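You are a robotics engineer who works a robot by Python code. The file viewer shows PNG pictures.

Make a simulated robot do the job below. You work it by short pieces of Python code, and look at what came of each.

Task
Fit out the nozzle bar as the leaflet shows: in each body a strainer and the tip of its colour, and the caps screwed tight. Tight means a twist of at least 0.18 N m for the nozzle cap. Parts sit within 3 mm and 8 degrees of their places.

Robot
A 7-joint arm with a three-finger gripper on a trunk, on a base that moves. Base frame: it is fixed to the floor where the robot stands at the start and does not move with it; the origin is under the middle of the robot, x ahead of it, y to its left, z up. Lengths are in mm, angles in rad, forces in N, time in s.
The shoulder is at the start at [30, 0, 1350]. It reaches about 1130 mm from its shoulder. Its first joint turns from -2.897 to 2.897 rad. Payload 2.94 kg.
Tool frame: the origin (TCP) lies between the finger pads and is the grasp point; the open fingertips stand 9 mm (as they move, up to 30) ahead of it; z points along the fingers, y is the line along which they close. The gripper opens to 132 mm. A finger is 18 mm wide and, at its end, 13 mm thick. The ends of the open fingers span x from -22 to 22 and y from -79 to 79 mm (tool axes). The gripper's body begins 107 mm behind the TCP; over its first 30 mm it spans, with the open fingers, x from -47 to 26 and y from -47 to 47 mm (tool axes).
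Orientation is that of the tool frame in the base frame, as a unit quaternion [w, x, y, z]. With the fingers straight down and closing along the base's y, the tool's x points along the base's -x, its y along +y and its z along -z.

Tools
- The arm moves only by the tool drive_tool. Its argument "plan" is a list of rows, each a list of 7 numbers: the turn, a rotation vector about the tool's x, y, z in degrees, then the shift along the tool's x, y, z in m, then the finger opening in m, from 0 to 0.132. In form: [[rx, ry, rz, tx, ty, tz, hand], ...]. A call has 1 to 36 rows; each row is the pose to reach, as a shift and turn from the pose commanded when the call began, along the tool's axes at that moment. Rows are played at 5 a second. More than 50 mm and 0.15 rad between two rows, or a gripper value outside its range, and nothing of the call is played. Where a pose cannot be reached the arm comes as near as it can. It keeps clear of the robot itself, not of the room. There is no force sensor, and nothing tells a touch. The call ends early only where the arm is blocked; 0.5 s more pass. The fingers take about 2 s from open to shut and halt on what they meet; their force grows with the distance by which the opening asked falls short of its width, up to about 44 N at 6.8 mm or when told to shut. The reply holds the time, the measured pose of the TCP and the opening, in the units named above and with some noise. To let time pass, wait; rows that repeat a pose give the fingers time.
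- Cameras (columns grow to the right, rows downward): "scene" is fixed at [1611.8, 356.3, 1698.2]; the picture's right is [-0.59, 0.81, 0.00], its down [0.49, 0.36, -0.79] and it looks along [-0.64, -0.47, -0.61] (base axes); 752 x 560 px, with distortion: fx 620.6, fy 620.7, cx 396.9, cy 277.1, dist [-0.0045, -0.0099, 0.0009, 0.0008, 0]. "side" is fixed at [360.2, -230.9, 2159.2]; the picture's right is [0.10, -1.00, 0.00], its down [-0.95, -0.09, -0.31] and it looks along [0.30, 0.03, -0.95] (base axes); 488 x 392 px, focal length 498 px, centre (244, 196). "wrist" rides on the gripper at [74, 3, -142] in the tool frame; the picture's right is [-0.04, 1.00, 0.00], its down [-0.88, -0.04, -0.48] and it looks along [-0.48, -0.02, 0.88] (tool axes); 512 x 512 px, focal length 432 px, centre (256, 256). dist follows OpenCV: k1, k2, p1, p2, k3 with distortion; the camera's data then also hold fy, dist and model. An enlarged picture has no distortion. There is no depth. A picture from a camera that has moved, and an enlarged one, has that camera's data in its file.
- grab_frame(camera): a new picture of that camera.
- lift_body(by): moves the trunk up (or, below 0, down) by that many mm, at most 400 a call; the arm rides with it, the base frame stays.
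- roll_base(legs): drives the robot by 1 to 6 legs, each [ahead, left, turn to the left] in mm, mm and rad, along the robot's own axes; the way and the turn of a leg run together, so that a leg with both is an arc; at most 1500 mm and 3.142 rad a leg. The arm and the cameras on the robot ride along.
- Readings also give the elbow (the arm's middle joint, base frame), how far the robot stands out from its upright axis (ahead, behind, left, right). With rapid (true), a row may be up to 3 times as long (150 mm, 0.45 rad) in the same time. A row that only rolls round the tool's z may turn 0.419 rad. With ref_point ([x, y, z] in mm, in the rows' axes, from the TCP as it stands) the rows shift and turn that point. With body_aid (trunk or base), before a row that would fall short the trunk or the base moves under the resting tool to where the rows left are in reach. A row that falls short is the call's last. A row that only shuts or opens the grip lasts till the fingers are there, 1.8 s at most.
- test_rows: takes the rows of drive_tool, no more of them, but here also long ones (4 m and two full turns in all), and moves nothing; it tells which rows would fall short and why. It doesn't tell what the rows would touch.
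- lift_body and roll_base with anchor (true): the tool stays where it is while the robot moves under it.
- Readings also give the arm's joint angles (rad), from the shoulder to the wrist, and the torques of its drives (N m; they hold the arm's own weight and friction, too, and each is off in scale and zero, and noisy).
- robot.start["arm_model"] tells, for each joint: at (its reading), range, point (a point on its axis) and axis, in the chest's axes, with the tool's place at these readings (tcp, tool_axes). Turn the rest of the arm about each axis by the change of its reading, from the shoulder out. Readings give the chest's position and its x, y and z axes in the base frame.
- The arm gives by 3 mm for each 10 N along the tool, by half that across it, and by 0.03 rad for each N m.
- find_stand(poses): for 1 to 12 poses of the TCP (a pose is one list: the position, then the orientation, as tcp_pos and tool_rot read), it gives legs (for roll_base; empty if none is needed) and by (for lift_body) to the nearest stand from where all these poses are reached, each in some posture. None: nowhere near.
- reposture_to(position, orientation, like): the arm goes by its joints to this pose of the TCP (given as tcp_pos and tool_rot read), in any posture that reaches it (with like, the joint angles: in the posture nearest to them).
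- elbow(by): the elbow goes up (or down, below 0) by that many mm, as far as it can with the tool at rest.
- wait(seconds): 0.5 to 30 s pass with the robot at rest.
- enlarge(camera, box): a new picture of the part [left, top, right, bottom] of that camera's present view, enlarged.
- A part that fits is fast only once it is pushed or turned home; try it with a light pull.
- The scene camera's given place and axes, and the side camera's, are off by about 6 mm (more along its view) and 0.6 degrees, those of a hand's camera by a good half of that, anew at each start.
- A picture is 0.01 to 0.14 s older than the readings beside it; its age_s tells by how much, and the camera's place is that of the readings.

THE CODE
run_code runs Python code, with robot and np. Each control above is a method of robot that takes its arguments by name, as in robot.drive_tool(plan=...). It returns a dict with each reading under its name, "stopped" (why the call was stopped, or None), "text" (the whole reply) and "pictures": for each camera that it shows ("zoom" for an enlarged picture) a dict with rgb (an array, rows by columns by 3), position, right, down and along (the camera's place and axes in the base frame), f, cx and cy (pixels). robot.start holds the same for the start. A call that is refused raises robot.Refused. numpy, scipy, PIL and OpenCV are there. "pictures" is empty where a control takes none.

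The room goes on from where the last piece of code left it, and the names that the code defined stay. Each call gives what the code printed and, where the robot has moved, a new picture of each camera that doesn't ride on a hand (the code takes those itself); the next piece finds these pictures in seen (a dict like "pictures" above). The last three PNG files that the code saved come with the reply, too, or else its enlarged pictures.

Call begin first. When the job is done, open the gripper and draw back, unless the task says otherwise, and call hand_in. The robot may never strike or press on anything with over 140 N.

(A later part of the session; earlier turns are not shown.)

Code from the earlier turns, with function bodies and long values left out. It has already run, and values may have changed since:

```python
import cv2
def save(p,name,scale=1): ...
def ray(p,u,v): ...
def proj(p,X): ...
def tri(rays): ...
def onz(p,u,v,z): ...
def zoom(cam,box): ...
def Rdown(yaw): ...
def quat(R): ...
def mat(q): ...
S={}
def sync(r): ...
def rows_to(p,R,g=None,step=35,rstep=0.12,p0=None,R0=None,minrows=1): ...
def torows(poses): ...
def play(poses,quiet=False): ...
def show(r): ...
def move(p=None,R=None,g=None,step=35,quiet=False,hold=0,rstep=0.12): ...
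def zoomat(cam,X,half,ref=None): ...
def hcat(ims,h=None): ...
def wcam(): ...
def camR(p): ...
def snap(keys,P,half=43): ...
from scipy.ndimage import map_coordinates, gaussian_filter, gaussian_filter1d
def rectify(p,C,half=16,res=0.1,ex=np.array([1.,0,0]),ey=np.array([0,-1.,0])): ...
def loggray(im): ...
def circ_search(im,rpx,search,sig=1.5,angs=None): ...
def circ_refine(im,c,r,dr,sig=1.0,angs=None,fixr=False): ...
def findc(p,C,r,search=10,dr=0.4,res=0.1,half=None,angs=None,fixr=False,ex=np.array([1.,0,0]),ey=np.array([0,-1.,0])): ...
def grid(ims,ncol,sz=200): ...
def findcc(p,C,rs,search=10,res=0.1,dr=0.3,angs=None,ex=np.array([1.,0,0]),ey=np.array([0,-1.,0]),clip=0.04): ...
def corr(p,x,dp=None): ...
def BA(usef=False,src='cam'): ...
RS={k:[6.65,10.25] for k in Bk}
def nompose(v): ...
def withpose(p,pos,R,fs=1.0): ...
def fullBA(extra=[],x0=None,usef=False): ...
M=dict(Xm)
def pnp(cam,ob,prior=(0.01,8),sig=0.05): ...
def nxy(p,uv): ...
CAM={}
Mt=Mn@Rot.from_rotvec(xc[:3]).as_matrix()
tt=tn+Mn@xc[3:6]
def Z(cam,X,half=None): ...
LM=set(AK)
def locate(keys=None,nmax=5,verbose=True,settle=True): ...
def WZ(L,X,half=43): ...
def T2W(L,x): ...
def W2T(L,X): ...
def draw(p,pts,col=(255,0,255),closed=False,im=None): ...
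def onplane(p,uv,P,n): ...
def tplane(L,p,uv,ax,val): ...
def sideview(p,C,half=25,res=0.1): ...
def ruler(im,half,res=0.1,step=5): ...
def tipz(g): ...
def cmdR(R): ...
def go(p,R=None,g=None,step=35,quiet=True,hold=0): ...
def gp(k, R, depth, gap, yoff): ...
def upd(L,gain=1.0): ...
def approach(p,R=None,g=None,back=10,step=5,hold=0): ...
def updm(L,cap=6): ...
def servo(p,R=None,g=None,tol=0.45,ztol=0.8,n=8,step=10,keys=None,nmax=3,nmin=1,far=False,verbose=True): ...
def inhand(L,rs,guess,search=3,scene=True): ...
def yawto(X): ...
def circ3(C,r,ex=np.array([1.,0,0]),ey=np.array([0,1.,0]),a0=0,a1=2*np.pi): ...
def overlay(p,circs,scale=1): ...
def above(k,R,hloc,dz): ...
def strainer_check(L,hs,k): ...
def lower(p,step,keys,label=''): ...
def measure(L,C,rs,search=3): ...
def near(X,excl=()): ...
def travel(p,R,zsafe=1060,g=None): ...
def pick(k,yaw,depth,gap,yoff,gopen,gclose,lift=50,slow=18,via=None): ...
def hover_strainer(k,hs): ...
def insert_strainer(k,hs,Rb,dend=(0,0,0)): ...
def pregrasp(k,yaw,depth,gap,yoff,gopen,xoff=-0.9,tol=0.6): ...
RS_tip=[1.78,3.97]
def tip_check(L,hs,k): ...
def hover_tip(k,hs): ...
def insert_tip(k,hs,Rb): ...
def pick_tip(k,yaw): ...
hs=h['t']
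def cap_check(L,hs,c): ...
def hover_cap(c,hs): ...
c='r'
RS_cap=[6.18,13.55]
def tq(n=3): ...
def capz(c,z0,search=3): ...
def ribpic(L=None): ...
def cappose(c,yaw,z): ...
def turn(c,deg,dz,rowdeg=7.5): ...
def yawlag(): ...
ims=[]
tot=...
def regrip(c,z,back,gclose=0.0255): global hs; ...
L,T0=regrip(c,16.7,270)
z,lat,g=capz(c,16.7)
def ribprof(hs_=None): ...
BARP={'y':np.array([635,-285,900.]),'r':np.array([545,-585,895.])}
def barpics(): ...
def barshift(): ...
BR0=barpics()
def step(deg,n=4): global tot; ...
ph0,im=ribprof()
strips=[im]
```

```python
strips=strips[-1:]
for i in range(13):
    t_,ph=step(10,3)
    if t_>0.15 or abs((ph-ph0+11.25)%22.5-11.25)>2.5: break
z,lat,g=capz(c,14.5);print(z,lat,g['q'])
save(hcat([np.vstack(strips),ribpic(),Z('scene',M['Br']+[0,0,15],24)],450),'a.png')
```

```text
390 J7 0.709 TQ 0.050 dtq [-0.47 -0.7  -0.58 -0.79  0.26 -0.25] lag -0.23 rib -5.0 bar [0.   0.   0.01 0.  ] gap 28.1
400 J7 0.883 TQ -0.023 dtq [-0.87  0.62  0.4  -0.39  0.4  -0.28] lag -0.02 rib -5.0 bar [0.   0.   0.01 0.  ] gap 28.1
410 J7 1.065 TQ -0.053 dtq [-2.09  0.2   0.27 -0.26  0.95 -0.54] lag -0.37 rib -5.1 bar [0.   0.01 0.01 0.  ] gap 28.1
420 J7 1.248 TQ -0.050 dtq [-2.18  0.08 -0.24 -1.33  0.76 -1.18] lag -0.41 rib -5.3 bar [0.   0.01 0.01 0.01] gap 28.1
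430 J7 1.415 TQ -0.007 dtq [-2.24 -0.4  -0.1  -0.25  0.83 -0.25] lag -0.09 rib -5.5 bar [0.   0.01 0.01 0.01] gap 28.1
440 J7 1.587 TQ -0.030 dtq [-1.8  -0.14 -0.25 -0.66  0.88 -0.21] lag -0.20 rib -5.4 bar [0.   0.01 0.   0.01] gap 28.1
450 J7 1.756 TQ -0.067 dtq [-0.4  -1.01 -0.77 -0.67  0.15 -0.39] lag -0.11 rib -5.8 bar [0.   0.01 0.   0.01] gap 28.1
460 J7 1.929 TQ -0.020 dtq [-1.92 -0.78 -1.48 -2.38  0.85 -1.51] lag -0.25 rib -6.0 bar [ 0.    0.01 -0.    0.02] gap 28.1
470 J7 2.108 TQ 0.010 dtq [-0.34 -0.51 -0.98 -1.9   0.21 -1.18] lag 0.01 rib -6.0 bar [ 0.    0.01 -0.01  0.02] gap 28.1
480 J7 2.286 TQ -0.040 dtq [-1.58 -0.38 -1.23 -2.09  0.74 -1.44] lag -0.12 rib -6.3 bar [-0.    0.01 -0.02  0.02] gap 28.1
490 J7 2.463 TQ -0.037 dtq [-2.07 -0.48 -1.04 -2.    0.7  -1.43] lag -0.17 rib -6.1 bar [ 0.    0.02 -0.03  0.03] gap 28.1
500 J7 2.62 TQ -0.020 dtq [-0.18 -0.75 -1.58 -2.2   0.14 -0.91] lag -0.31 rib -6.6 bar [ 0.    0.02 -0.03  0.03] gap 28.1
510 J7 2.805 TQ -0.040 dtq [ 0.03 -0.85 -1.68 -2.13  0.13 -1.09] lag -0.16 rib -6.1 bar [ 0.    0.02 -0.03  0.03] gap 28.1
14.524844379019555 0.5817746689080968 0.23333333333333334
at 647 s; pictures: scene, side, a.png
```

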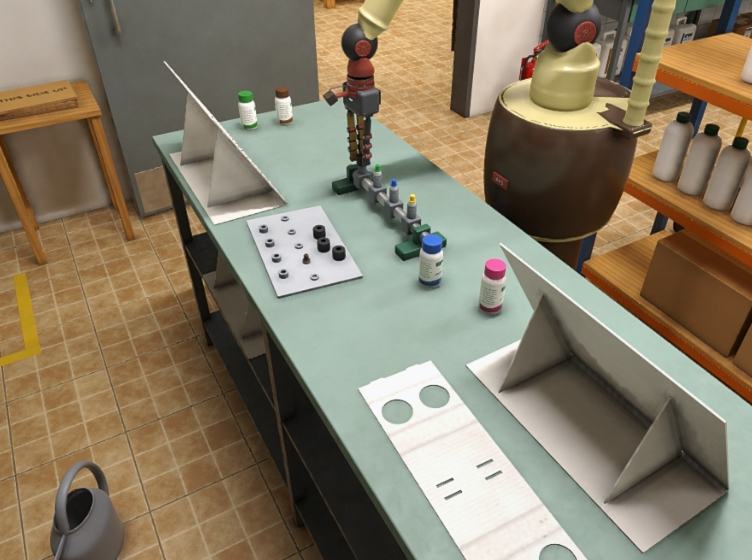

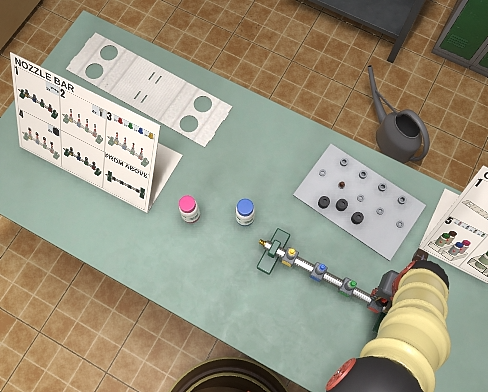

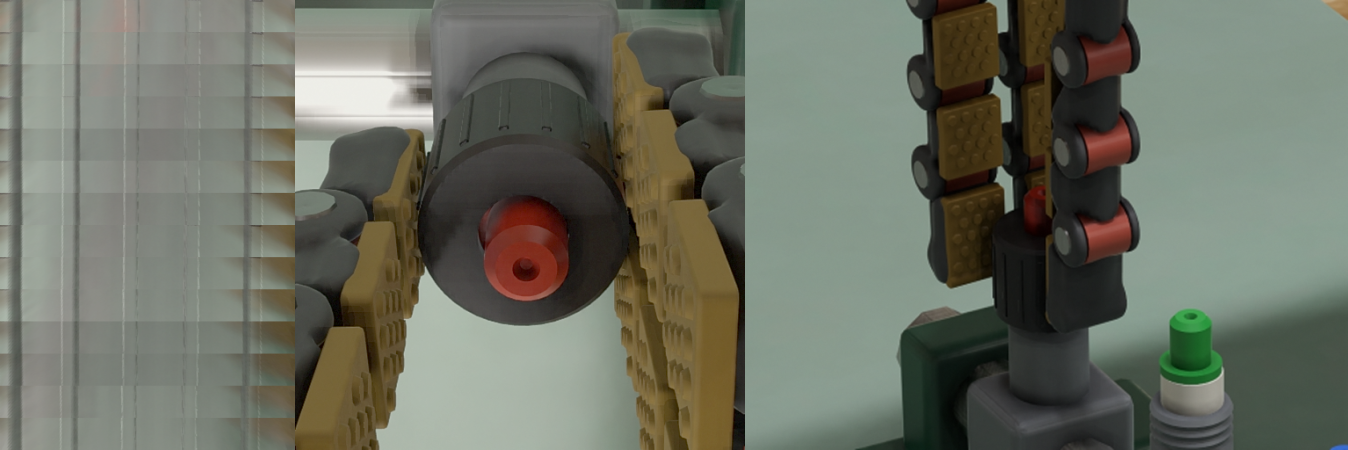

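```python
L,T0=regrip(c,14.4,270); print(T0)
ph0,im=ribprof(); strips=[im]; print(ph0)
turn(c,0.01,-0.8)
for i in range(16):
    t_,ph=step(8,3)
    if t_>0.15 or abs((ph-ph0+11.25)%22.5-11.25)>2.5: break
z,lat,g=capz(c,14.0);print(z,lat,g['q'])
save(hcat([np.vstack(strips),ribpic(),Z('scene',M['Br']+[0,0,15],24)],450),'a.png')
```

```text
servo 4 ['Cr', 'Tg', 'c2'] err [-0.26  0.23 -0.  ] rot [ 0.04 -0.06 -0.17] off [0.8  0.98 0.  ] gap 42.4
[  1.81 -17.11 -16.11  -8.47  -0.01  -0.01  -0.12]
-6.665050935809695
518 J7 -1.773 TQ -0.013 dtq [-0.61  1.26  1.95  1.99  0.43  0.29] lag 0.05 rib -6.8 bar [ 0.    0.02 -0.03  0.03] gap 27.9
526 J7 -1.632 TQ -0.003 dtq [-0.37  0.49  0.46  0.09  0.3  -0.16] lag -0.11 rib -6.8 bar [-0.    0.01 -0.03  0.03] gap 27.9
534 J7 -1.494 TQ 0.037 dtq [-0.29  0.24  0.15 -0.35  0.3  -0.3 ] lag 0.01 rib -7.2 bar [-0.    0.02 -0.03  0.03] gap 27.9
542 J7 -1.358 TQ 0.077 dtq [ 0.93  0.77  1.74  2.21 -0.15  0.75] lag -0.13 rib -8.3 bar [-0.    0.02 -0.03  0.03] gap 27.9
550 J7 -1.208 TQ 0.033 dtq [-0.52  0.78  1.94  1.91  0.34  0.95] lag 0.07 rib 8.2 bar [ 0.    0.02 -0.03  0.03] gap 27.9
14.25141842843118 0.04677954849094038 0.3125
at 679 s; pictures: scene, side, a.png
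```

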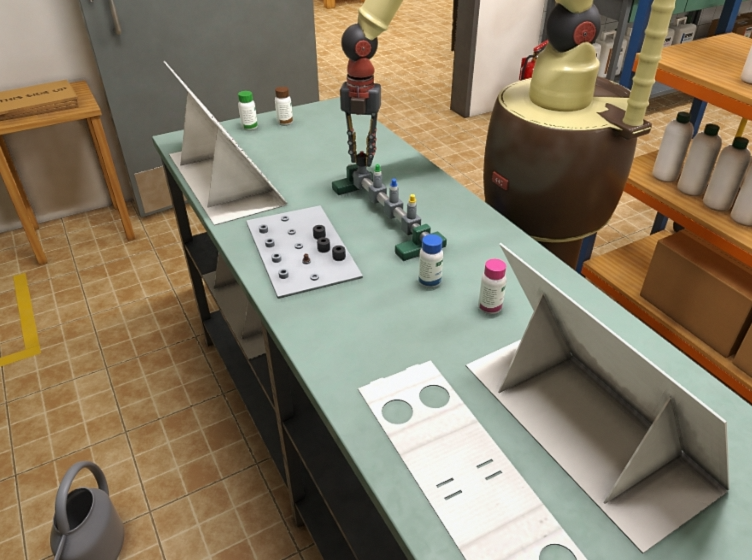

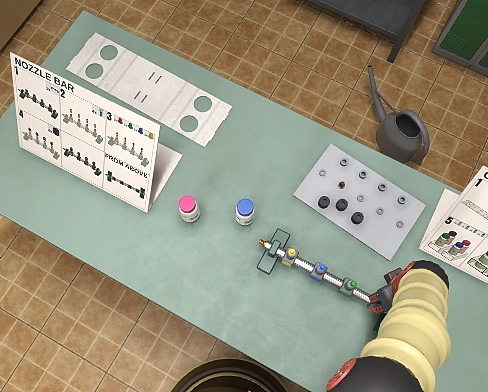

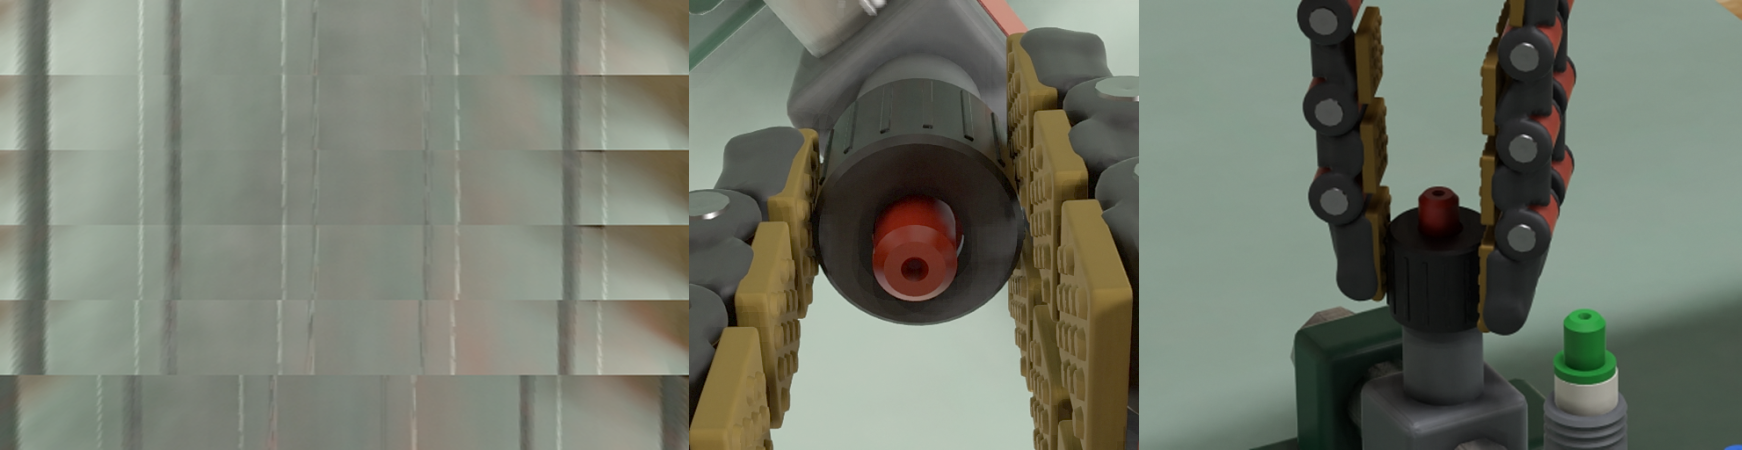

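```python
def step(deg,n=4,pitch=3,rowdeg=3):
    global tot
    r=turn(c,deg,-deg*pitch/360,rowdeg=rowdeg); tot+=deg; t1=r['joint torques'][6]-T0[6]; A=np.array([robot.wait(seconds=0.5)['joint torques'] for i in range(n)])-T0; dT=A.mean(0); ph,im=ribprof()
    print(round(tot,1),'J7',r['joint angles'][6],'TQ first %.2f'%t1,A[:,6],'mean %.3f'%dT[6],'dtq',dT[:6],'lag %.2f'%yawlag(),'rib %.1f'%ph,'bar',barshift(),'gap',r['finger_gap']); strips.append(im)
    return dT[6],ph
move(g=0.020,hold=3)
ph0,im=ribprof(); strips=[im]; print(ph0,tq(4)-T0)
for i in range(5):
    t_,ph=step(4,4,pitch=0)
    if t_>0.3 or abs(barshift()).max()>1.5: break
save(hcat([np.vstack(strips),ribpic()],450),'a.png')
```

```text
t 680.1 tcp [ 521.5 -545.5  983.7] err [-0.6   0.6  -0.84] rot err [-0.25  0.05 -0.16] gap 27.9 q [ 0.3   0.26  0.67  1.64 -0.    0.57 -1.21]
8.046958634375706 [-0.83  1.15  1.67  2.18  0.33  0.76  0.03]
554 J7 -1.143 TQ first -0.02 [-0.03  0.07  0.1   0.05] mean 0.047 dtq [-0.28  1.03  1.54  1.22  0.29  0.03] lag -0.01 rib 8.4 bar [ 0.    0.02 -0.02  0.03] gap 27.9
558 J7 -1.075 TQ first 0.11 [0.13 0.06 0.1  0.06] mean 0.087 dtq [-0.68  0.62  0.67  0.03  0.39 -0.17] lag -0.13 rib 8.5 bar [ 0.    0.02 -0.02  0.03] gap 27.9
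562 J7 -1.009 TQ first 0.23 [0.12 0.05 0.   0.12] mean 0.072 dtq [-1.04  0.85  1.38  1.5   0.6   0.45] lag -0.02 rib 8.1 bar [ 0.01  0.02 -0.01  0.03] gap 27.7
566 J7 -0.944 TQ first 0.14 [ 0.13 -0.07  0.2   0.12] mean 0.095 dtq [-1.92  0.42  0.75  0.05  1.04 -0.25] lag 0.00 rib 8.3 bar [ 0.    0.02 -0.01  0.03] gap 28.0
570 J7 -0.881 TQ first 0.28 [0.11 0.02 0.1  0.08] mean 0.077 dtq [-0.48  0.42  0.38 -0.    0.33 -0.46] lag 0.23 rib 8.5 bar [-0.    0.02 -0.02  0.03] gap 28.0
at 696 s; pictures: scene, side, a.png
```

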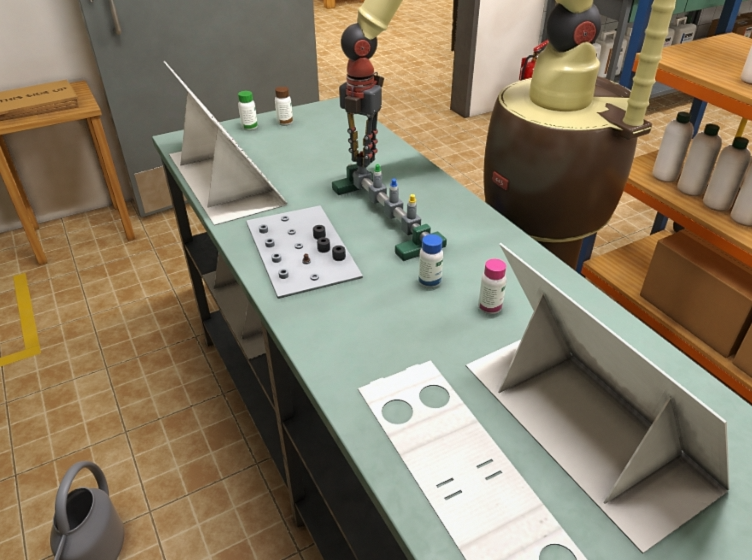

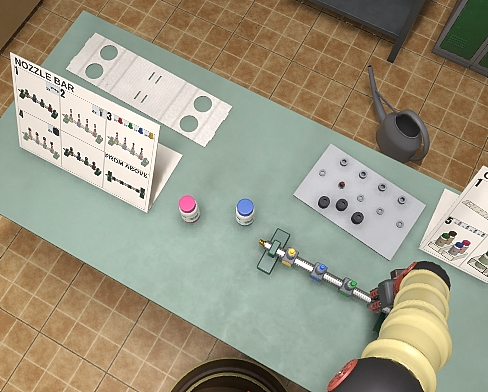

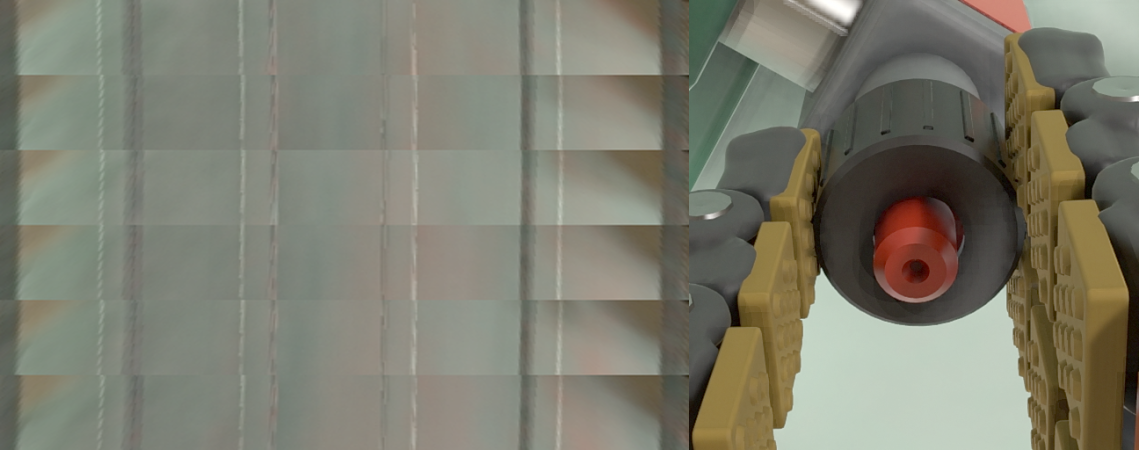

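```python
strips=strips[-1:]
for i in range(6):
    t_,ph=step(4,4,pitch=0)
    if t_>0.3 or abs(barshift()).max()>1.5 or abs((ph-ph0+11.25)%22.5-11.25)>4: break
save(hcat([np.vstack(strips),ribpic()],450),'a.png')
```

```text
574 J7 -0.801 TQ first 0.16 [0.08 0.04 0.05 0.04] mean 0.052 dtq [-2.03 -0.69 -0.58 -0.68  0.79 -0.47] lag -0.09 rib 8.0 bar [-0.    0.02 -0.01  0.03] gap 28.0
578 J7 -0.737 TQ first 0.19 [0.19 0.25 0.18 0.17] mean 0.198 dtq [-2.1  -0.73 -0.95 -1.2   0.87 -0.51] lag -0.03 rib 7.6 bar [ 0.    0.03 -0.01  0.04] gap 28.0
582 J7 -0.677 TQ first 0.28 [0.17 0.19 0.12 0.11] mean 0.147 dtq [-0.55  0.24  0.39 -0.18  0.47 -0.39] lag 0.44 rib 7.7 bar [-0.    0.03 -0.01  0.04] gap 28.0
586 J7 -0.599 TQ first 0.37 [0.16 0.14 0.11 0.15] mean 0.140 dtq [-0.34  0.28  0.38 -0.12  0.47 -0.31] lag 0.24 rib 6.8 bar [ 0.    0.03 -0.02  0.04] gap 28.0
590 J7 -0.536 TQ first 0.25 [0.18 0.28 0.15 0.19] mean 0.200 dtq [-0.51  0.29  0.12 -0.39  0.43 -0.54] lag 0.14 rib 6.2 bar [-0.    0.03 -0.02  0.04] gap 28.0
594 J7 -0.459 TQ first 0.42 [0.23 0.24 0.15 0.21] mean 0.207 dtq [-1.9   0.2  -0.14 -0.68  1.26 -0.65] lag 0.09 rib 5.5 bar [ 0.    0.03 -0.02  0.05] gap 28.0
at 712 s; pictures: scene, side, a.png
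```

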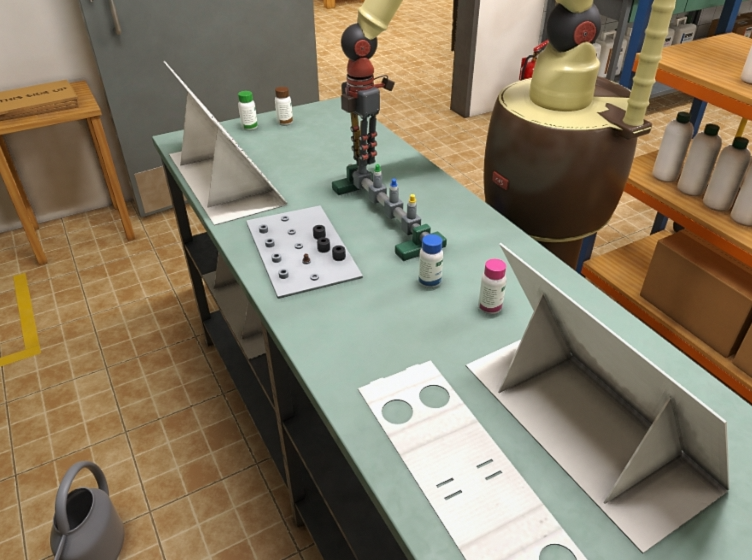

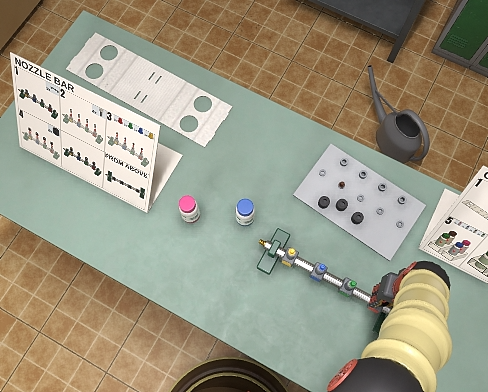

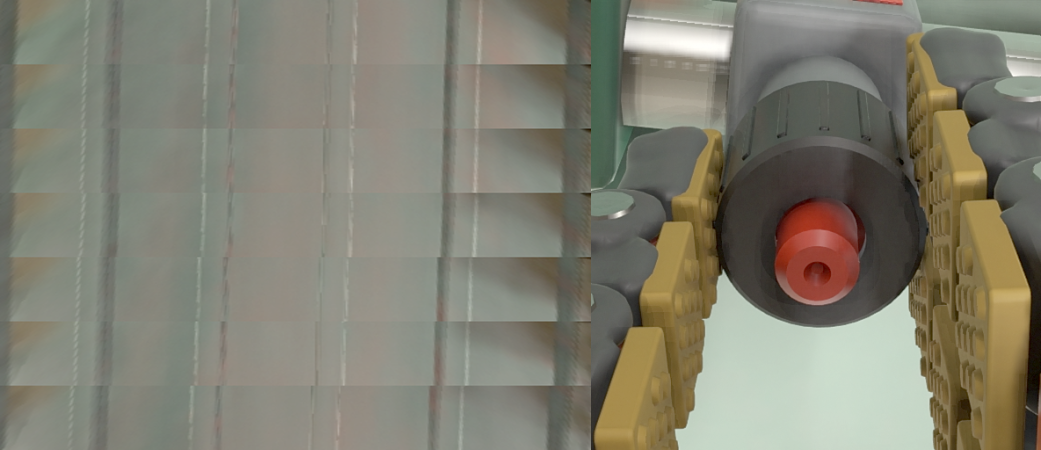

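```python
strips=strips[-1:]; pp=ph
for i in range(5):
    t_,ph=step(4,4,pitch=0)
    sl=abs((ph-pp+11.25)%22.5-11.25); pp=ph
    if t_>0.29 or abs(barshift()).max()>1.5 or sl>2.5: break
save(hcat([np.vstack(strips),ribpic()],450),'a.png')
```

```text
598 J7 -0.396 TQ first 0.34 [0.22 0.34 0.08 0.23] mean 0.217 dtq [-2.31 -0.03 -0.17 -0.83  1.27 -0.85] lag 0.15 rib 3.4 bar [-0.    0.04 -0.03  0.05] gap 28.0
602 J7 -0.316 TQ first 0.25 [0.35 0.18 0.2  0.26] mean 0.247 dtq [-1.94 -0.03 -0.8  -1.88  1.13 -1.21] lag 0.13 rib 1.8 bar [-0.    0.04 -0.03  0.05] gap 28.0
606 J7 -0.241 TQ first 0.32 [0.24 0.25 0.22 0.17] mean 0.220 dtq [-1.16  0.14 -0.3  -1.43  1.06 -1.18] lag 0.25 rib -1.7 bar [-0.01  0.04 -0.03  0.05] gap 28.0
at 721 s; pictures: scene, side, a.png
```

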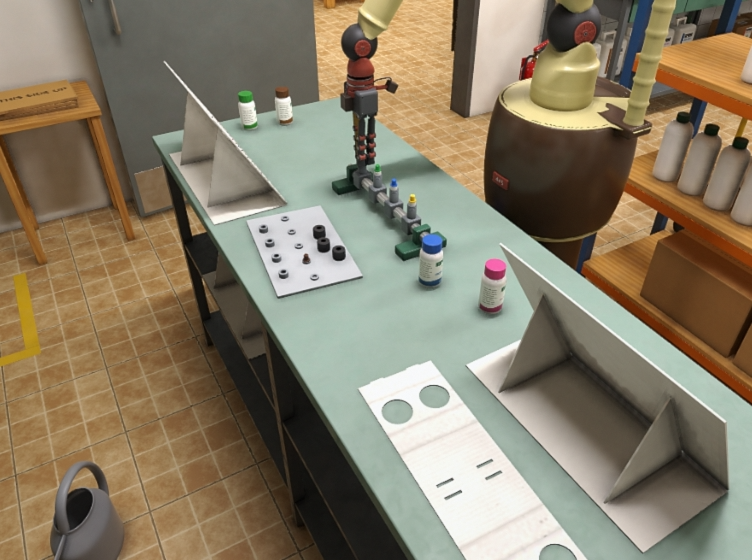

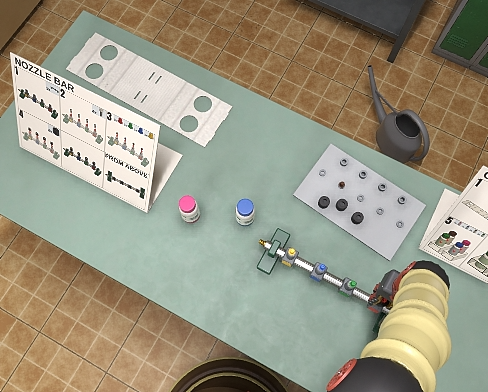

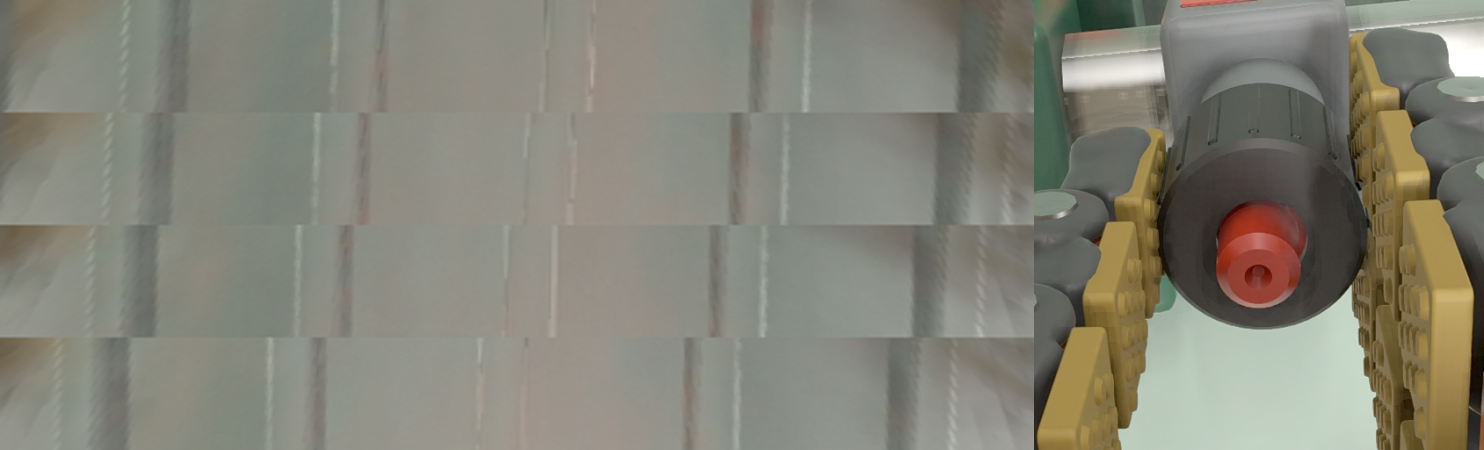

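```python
def nullload(dT,c,gain=0.6):
    n=M['B'+c]-np.array([122,-211,0.]); n[2]=0; n/=np.linalg.norm(n); t=np.cross([0,0,1.],n)
    S['off']=S['off']+gain*np.clip(-dT[5]/1.2,-1.2,1.2)*n+gain*np.clip(dT[4]/1.1,-1.2,1.2)*t
def step(deg,n=4,pitch=3,rowdeg=3,null=0.4):
    global tot
    r=turn(c,deg,-deg*pitch/360,rowdeg=rowdeg); tot+=deg; t1=r['joint torques'][6]-T0[6]; A=np.array([robot.wait(seconds=0.5)['joint torques'] for i in range(n)])-T0; dT=A.mean(0); ph,im=ribprof()
    print(round(tot,1),'J7',r['joint angles'][6],'TQ first %.2f mean %.3f'%(t1,dT[6]),'dtq',dT[:6],'lag %.2f'%yawlag(),'rib %.1f'%ph,'bar %.2f'%abs(barshift()).max(),'gap',r['finger_gap']); strips.append(im)
    nullload(dT,c,null)
    return dT[6],ph
nullload(np.array([0,0,0,0,1.1,-1.1,0]),c,0.9)
strips=strips[-1:]
for i in range(4):
    t_,ph=step(6,5,pitch=0)
save(hcat([np.vstack(strips),ribpic()],450),'a.png')
```

```text
612 J7 -0.138 TQ first 0.39 mean 0.228 dtq [ 2.04 -0.58 -0.04  0.31 -0.17  0.16] lag 0.20 rib -6.3 bar 0.05 gap 28.0
618 J7 -0.049 TQ first 0.40 mean 0.272 dtq [ 2.05  0.65  1.25  1.32 -0.1   0.27] lag 0.43 rib -8.6 bar 0.05 gap 28.0
624 J7 0.063 TQ first 0.59 mean 0.516 dtq [-0.21  0.4   0.92  0.26  0.9  -0.12] lag 0.67 rib -11.2 bar 0.04 gap 28.0
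630 J7 0.169 TQ first 0.44 mean 0.366 dtq [-0.16 -0.86 -0.81 -1.08  0.85 -0.48] lag 0.52 rib 6.3 bar 0.04 gap 27.7
at 734 s; pictures: scene, side, a.png
```

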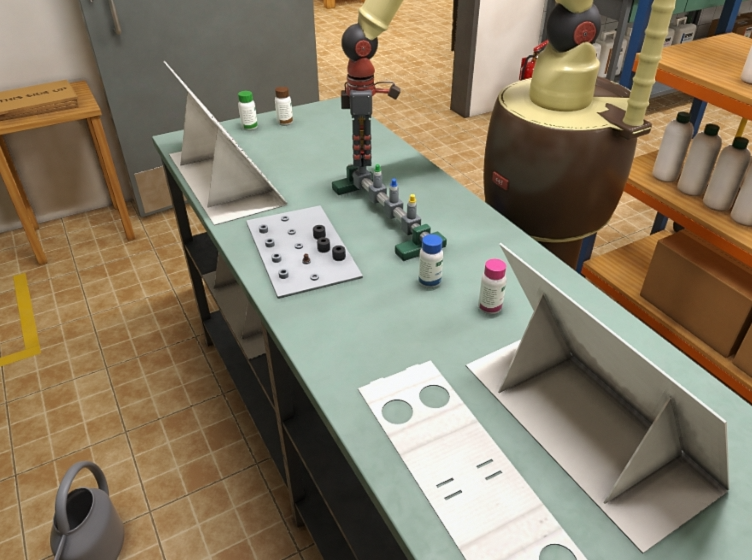

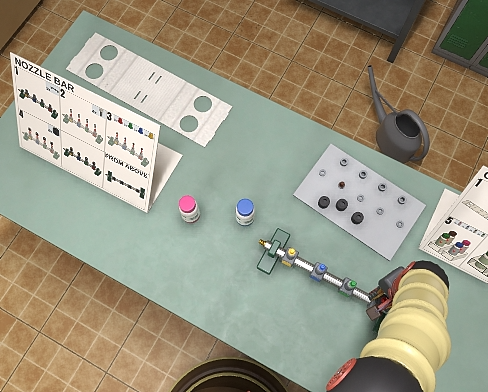

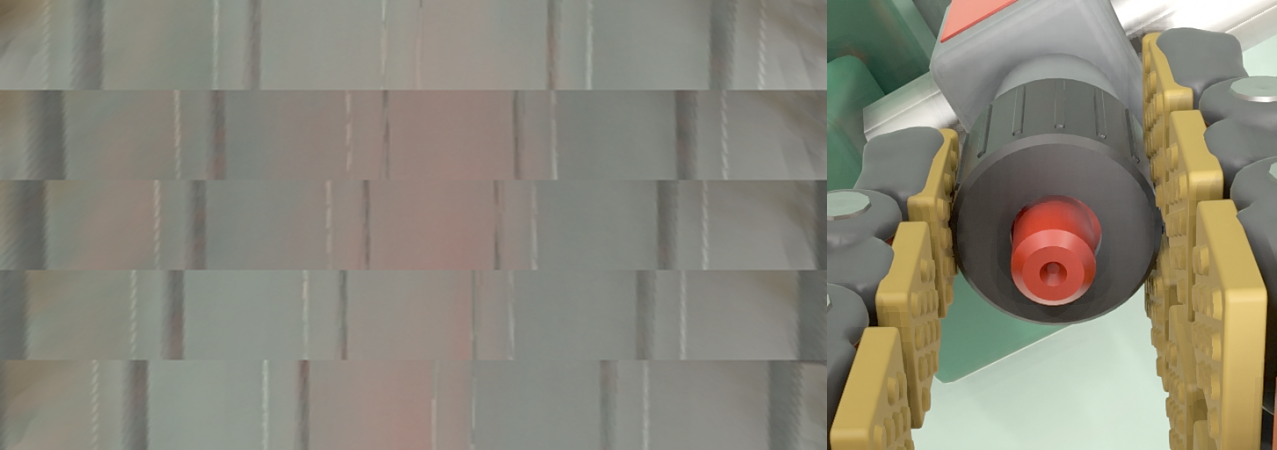

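```python
def release_cap(c):
    move(g=0.044,hold=3,quiet=True)
    cur=S['p']+S['off']; go(cur+[0,0,15],step=5); go(cur+[0,0,50],step=12)
    go(S['pd'],Rdown(yawto(M['B'+c])))
    L=locate(); B=M['B'+c]
    LM.discard('C'+c)
    X,pw,ps=measure(L,M['B'+c]+[0,0,24.5],RS_tip); M['T'+c]=X; LM.add('T'+c)
    z,lat,g=capz(c,13.7); print(' tip top vs body',X-B,'cap top %.2f lat %.2f'%(z,lat))
    gm=lambda im:(255*(im/255.)**0.7).astype(np.uint8)
    return hcat([gm(WZ(L,B+[0,0,10],60)['rgb']),gm(ps['rgb'])],450)
save(release_cap(c),'a.png')
def pick_cap(k,yaw=None):
    L,g1=pregrasp(k,yaw or yawto(M[k]),17.5,29.2,0.15,0.042,xoff=-0.6)
    LM.discard(k); guess=W2T(L,M[k])
    move(g=0.025,hold=3,quiet=True)
    go(g1+[0,0,10],step=4); go(g1+[0,0,45],step=12)
    L=locate(nmax=4)
    h=inhand(L,RS_cap,guess)
    assert 27<L['r']['finger_gap']<29.5 and h['fw']['q']>0.6
    return L,h
L,h=pick_cap('c2'); hs=h['t']; c='g'
L,h,Rb,im=hover_cap(c,hs);save(im,'b.png')
```

```text
loc ['Cr', 'c4', 'c3', 'c2', 'brown'] res 0.077 tcp [ 521.72 -544.93 1034.27] vs cmd [ 0.94  0.78 -0.27] rot vs cmd [ 0.11  0.16 -0.36] gap 43.8
 measure [ 523.42 -545.09  988.24] gap [0.06, 0.06] q 0.96 0.46 s 1.000
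 tip top vs body [ 0.07 -0.41 24.27] cap top 14.05 lat 0.23
 servo 2 ['c2', 'c3', 'brown'] err [-0.43  0.03  1.04] rot [-0.06 -0.12 -0.31] off [1.63 0.81 0.06] gap 42.0
 servo 2 ['c2', 'c3', 'brown'] err [-0.27 -0.19 -0.69] rot [-0.09 -0.15 -0.32] off [1.5  0.32 0.24] gap 42.0
loc ['c3', 'brown'] res 0.002 tcp [ 777.95 -406.22  950.09] vs cmd [ 0.68 -0.19  1.61] rot vs cmd [-0.03  0.12 -0.32] gap 28.1
 inhand wrist-only [-0.36  0.41  7.06] s 0.995 q 0.97 | both [-0.48  0.44  7.32] gap [0.03, 0.03] q 0.57 s 0.988
 servo 2 ['Tr', 'c4'] err [-0.12 -0.44 -0.12] rot [-0.01 -0.31 -0.17] off [-0.52  0.64  0.8 ] gap 28.1
 servo 3 ['Tr', 'c4'] err [ 0.27 -0.16 -0.22] rot [-0.03 -0.32 -0.15] off [-0.54  1.    0.38] gap 28.1
 inhand wrist-only [-0.49  0.4   7.32] s 0.997 q 0.93 | both [-0.2   0.45  6.71] gap [0.04, 0.04] q 0.53 s 0.985
 cap top vs body [ 0.31 -0.17 50.28] mouth vs body [ 0.44 -0.18 26.28]
at 768 s; pictures: scene, side, a.png, b.png
```

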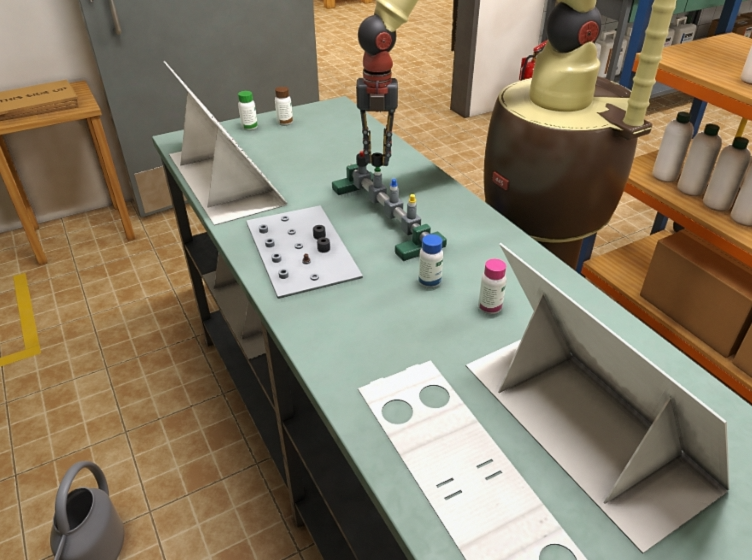

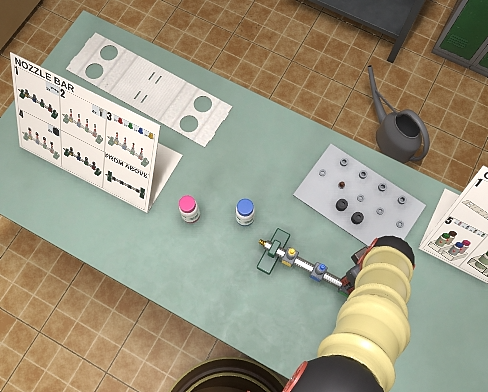

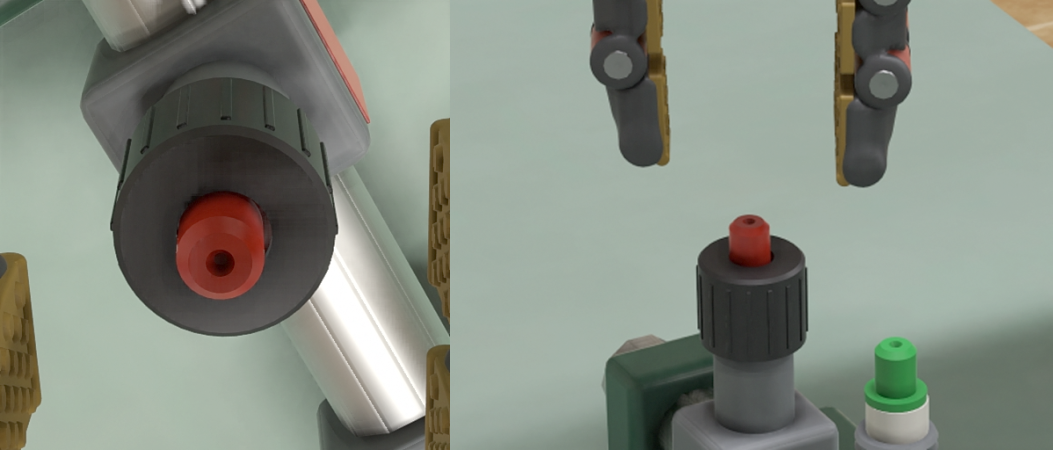

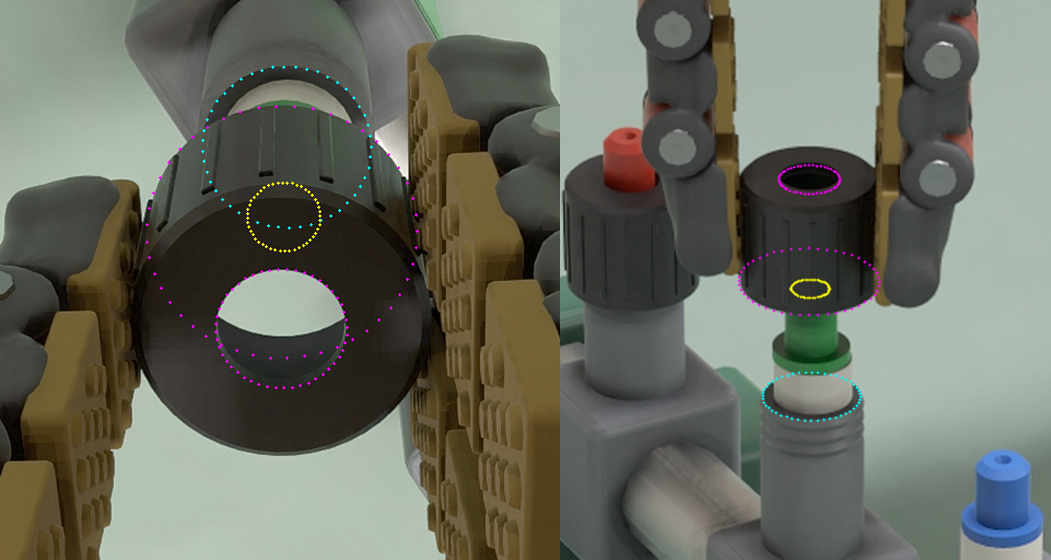

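```python
def seat_cap(c,Rb):
    global T0,tot
    k='B'+c; keys=near(M[k],['T'+c]); sh=0.4*(M['T'+c]-M[k])*[1,1,0]
    S['n']=1
    L=servo(above(k,Rb,hs,38)+sh,keys=keys,nmin=4,nmax=3,tol=0.7,ztol=1.0,step=4)
    T0=tq(6);print(' T0',T0)
    for dz,st in ((33,2.5),(28,2),(25,1.5),(22,1.5),(19.5,1),(17.8,0.8),(16.5,0.8)):
        p=above(k,Rb,hs,dz)+sh*(dz>25)
        go(p,step=st); L=locate(keys,nmax=3,verbose=False); e=L['p']-p
        dT=tq(2)-T0; z,lat,g=capz(c,dz+e[2]); print(' ',dz,L['used'],'err',e,'capz %.2f lat %.2f'%(z,lat),'dtq',dT)
        if dz>19:
            assert abs(e[2])<2.3 and dT[1]<2.5
            S['off']=S['off']+0.4*e
        if dz<21: nullload(dT,c,0.4)
    S['yaw']=yawto(M[k]); S['cz']=16.5; tot=0
    return z,cap_check(L,hs,c)
def stroke(c,deg,upto):
    global strips
    ph0,im=ribprof(); strips=[im]
    while tot+deg<=upto+0.1 and S['r']['joint angles'][6]+np.radians(deg)<2.88:
        t_,ph=step(deg,2,rowdeg=7.5,null=0.5)
        sl=abs((ph-ph0+11.25)%22.5-11.25); ph0=ph
        if t_>0.17 or sl>3: print(' slip/torque'); return True
    return False
z,im=seat_cap(c,Rb); save(im,'a.png')
assert abs(z-18.55)<0.7
stroke(c,30,500)
```

```text
servo 5 ['Tr', 'c4'] err [-0.41  0.25  0.14] rot [ 0.09 -0.23 -0.23] off [0.32 0.59 0.08] gap 28.1
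 T0 [  1.79 -16.31 -15.88  -8.74   0.03  -0.06  -0.15]
  33 ['Tr', 'c4'] err [0.74 0.43 0.53] capz 33.50 lat 0.32 dtq [ 0.15 -0.03  0.06  0.28  0.01  0.03  0.03]
  28 ['Tr', 'c4'] err [-0.63 -0.19 -1.35] capz 28.04 lat 0.37 dtq [ 0.13 -0.19  0.04  0.28  0.02 -0.06 -0.02]
  25 ['Tr', 'c4'] err [-0.81  0.41 -0.26] capz 25.19 lat 0.75 dtq [ 0.07 -0.61 -0.03 -0.19  0.02  0.01  0.04]
  22 ['Tr', 'c4'] err [-0.16 -0.63 -0.29] capz 22.61 lat 0.31 dtq [-0.32 -0.15  0.3   0.54  0.02  0.03  0.  ]
  19.5 ['Tr', 'c4'] err [0.37 0.27 0.69] capz 19.89 lat 0.25 dtq [ 0.18 -0.08  0.16  0.72  0.02 -0.02 -0.02]
  17.8 ['Tr', 'c4'] err [0.08 0.02 0.65] capz 18.58 lat 0.11 dtq [-1.44  0.06  0.31  0.41  0.46 -0.21  0.04]
  16.5 ['Tr', 'c4'] err [0.09 0.04 1.95] capz 18.64 lat 0.10 dtq [-1.48  0.74  1.1   0.83  0.64 -0.51  0.08]
 cap top vs body [ 0.12  0.03 18.45] mouth vs body [ 0.23 -0.02 -5.55]
30 J7 -0.682 TQ first -0.00 mean 0.073 dtq [-0.18  1.33  1.98  1.39  0.03 -0.54] lag -0.03 rib -3.7 bar 0.09 gap 28.1
60 J7 -0.161 TQ first 0.04 mean 0.028 dtq [ 1.19  1.25  2.85  3.18 -0.18  0.45] lag -0.12 rib -3.4 bar 0.09 gap 28.1
90 J7 0.368 TQ first -0.07 mean 0.038 dtq [-0.04  0.32  1.09  1.21 -0.04  0.11] lag 0.04 rib -2.9 bar 0.09 gap 28.1
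120 J7 0.895 TQ first 0.10 mean 0.008 dtq [ 0.26  0.56  1.18  1.61 -0.09  0.45] lag -0.16 rib -2.2 bar 0.09 gap 28.1
150 J7 1.419 TQ first 0.02 mean 0.003 dtq [-1.94  0.14  0.75  0.73  0.5  -0.07] lag -0.00 rib -2.1 bar 0.08 gap 28.1
180 J7 1.936 TQ first -0.07 mean 0.018 dtq [-1.24  0.4   0.12  0.01  0.82 -0.27] lag -0.27 rib -2.2 bar 0.08 gap 28.1
210 J7 2.464 TQ first 0.02 mean 0.013 dtq [ 0.13 -0.06  0.92  1.85 -0.19  0.11] lag 0.04 rib -2.6 bar 0.09 gap 28.1
at 810 s; pictures: scene, side, a.png
```

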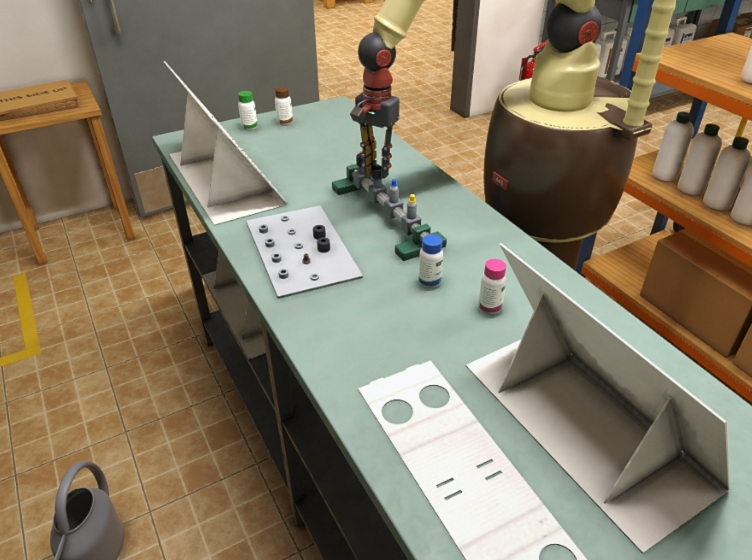

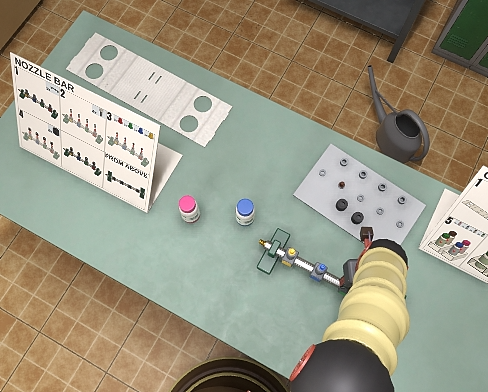

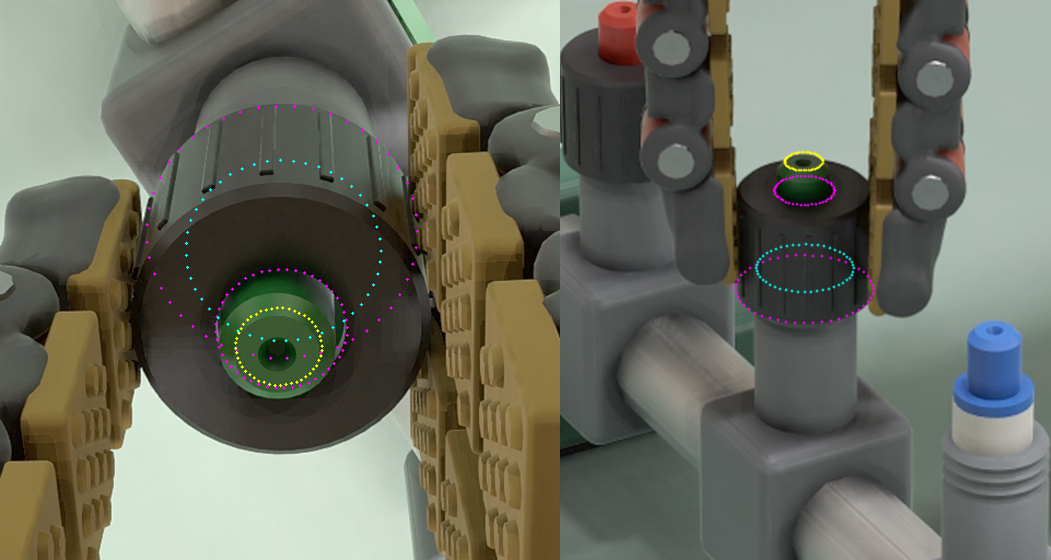

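```python
z,lat,g=capz(c,16.8);print('capz',z,lat)
assert abs(z-(18.55-tot/120))<0.6
L,T0=regrip(c,18.55-tot/120,300,0.025); turn(c,0.01,-0.8)
stroke(c,30,510)
z,lat,g=capz(c,14.3);print('capz',z,lat,tot)
save(hcat([np.vstack(strips),ribpic(),Z('scene',M['B'+c]+[0,0,15],24)],400),'a.png')
```

```text
capz 16.995675772223308 0.1243617961572217
 servo 3 ['Tr'] err [-0.29 -0.13 -0.28] rot [ 0.01  0.16 -0.19] off [0.26 0.98 0.22] gap 42.3
240 J7 -2.243 TQ first -0.00 mean 0.002 dtq [-1.24  1.21  1.4   0.83  0.46 -0.24] lag -0.33 rib 7.6 bar 0.08 gap 28.3
270 J7 -1.726 TQ first -0.01 mean 0.042 dtq [ 0.4  -0.35  0.14  0.35 -0.08  0.31] lag -0.31 rib 6.7 bar 0.08 gap 28.3
300 J7 -1.206 TQ first -0.07 mean 0.072 dtq [ 0.68 -0.1  -0.08  0.72 -0.15  0.52] lag -0.37 rib 6.3 bar 0.08 gap 28.3
330 J7 -0.675 TQ first 0.05 mean 0.022 dtq [-0.5  -0.43 -1.59 -1.95  0.45 -0.7 ] lag -0.38 rib 6.2 bar 0.08 gap 28.3
360 J7 -0.154 TQ first -0.14 mean 0.007 dtq [-1.63  0.34 -0.26 -0.72  0.7  -0.43] lag -0.33 rib 6.9 bar 0.08 gap 27.8
390 J7 0.367 TQ first -0.00 mean -0.003 dtq [ 1.01 -0.04 -0.66 -0.67 -0.17 -0.86] lag -0.11 rib 6.7 bar 0.08 gap 27.8
420 J7 0.892 TQ first -0.05 mean 0.017 dtq [ 0.79 -0.35 -0.46  0.57 -0.1   0.21] lag 0.13 rib 6.9 bar 0.09 gap 27.8
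450 J7 1.422 TQ first -0.00 mean -0.048 dtq [ 0.66  0.04  0.19  0.72 -0.06  0.54] lag -0.33 rib 7.1 bar 0.08 gap 27.8
480 J7 1.939 TQ first 0.12 mean 0.037 dtq [ 2.29 -0.29  0.51  0.34 -0.73 -0.34] lag -0.33 rib 6.4 bar 0.09 gap 27.8
510 J7 2.463 TQ first -0.00 mean -0.033 dtq [-0.35 -0.63  0.47  0.85 -0.02  0.47] lag -0.16 rib 6.2 bar 0.09 gap 27.8
capz 14.584960168745965 0.11998484420031692 510
at 851 s; pictures: scene, side, a.png
```

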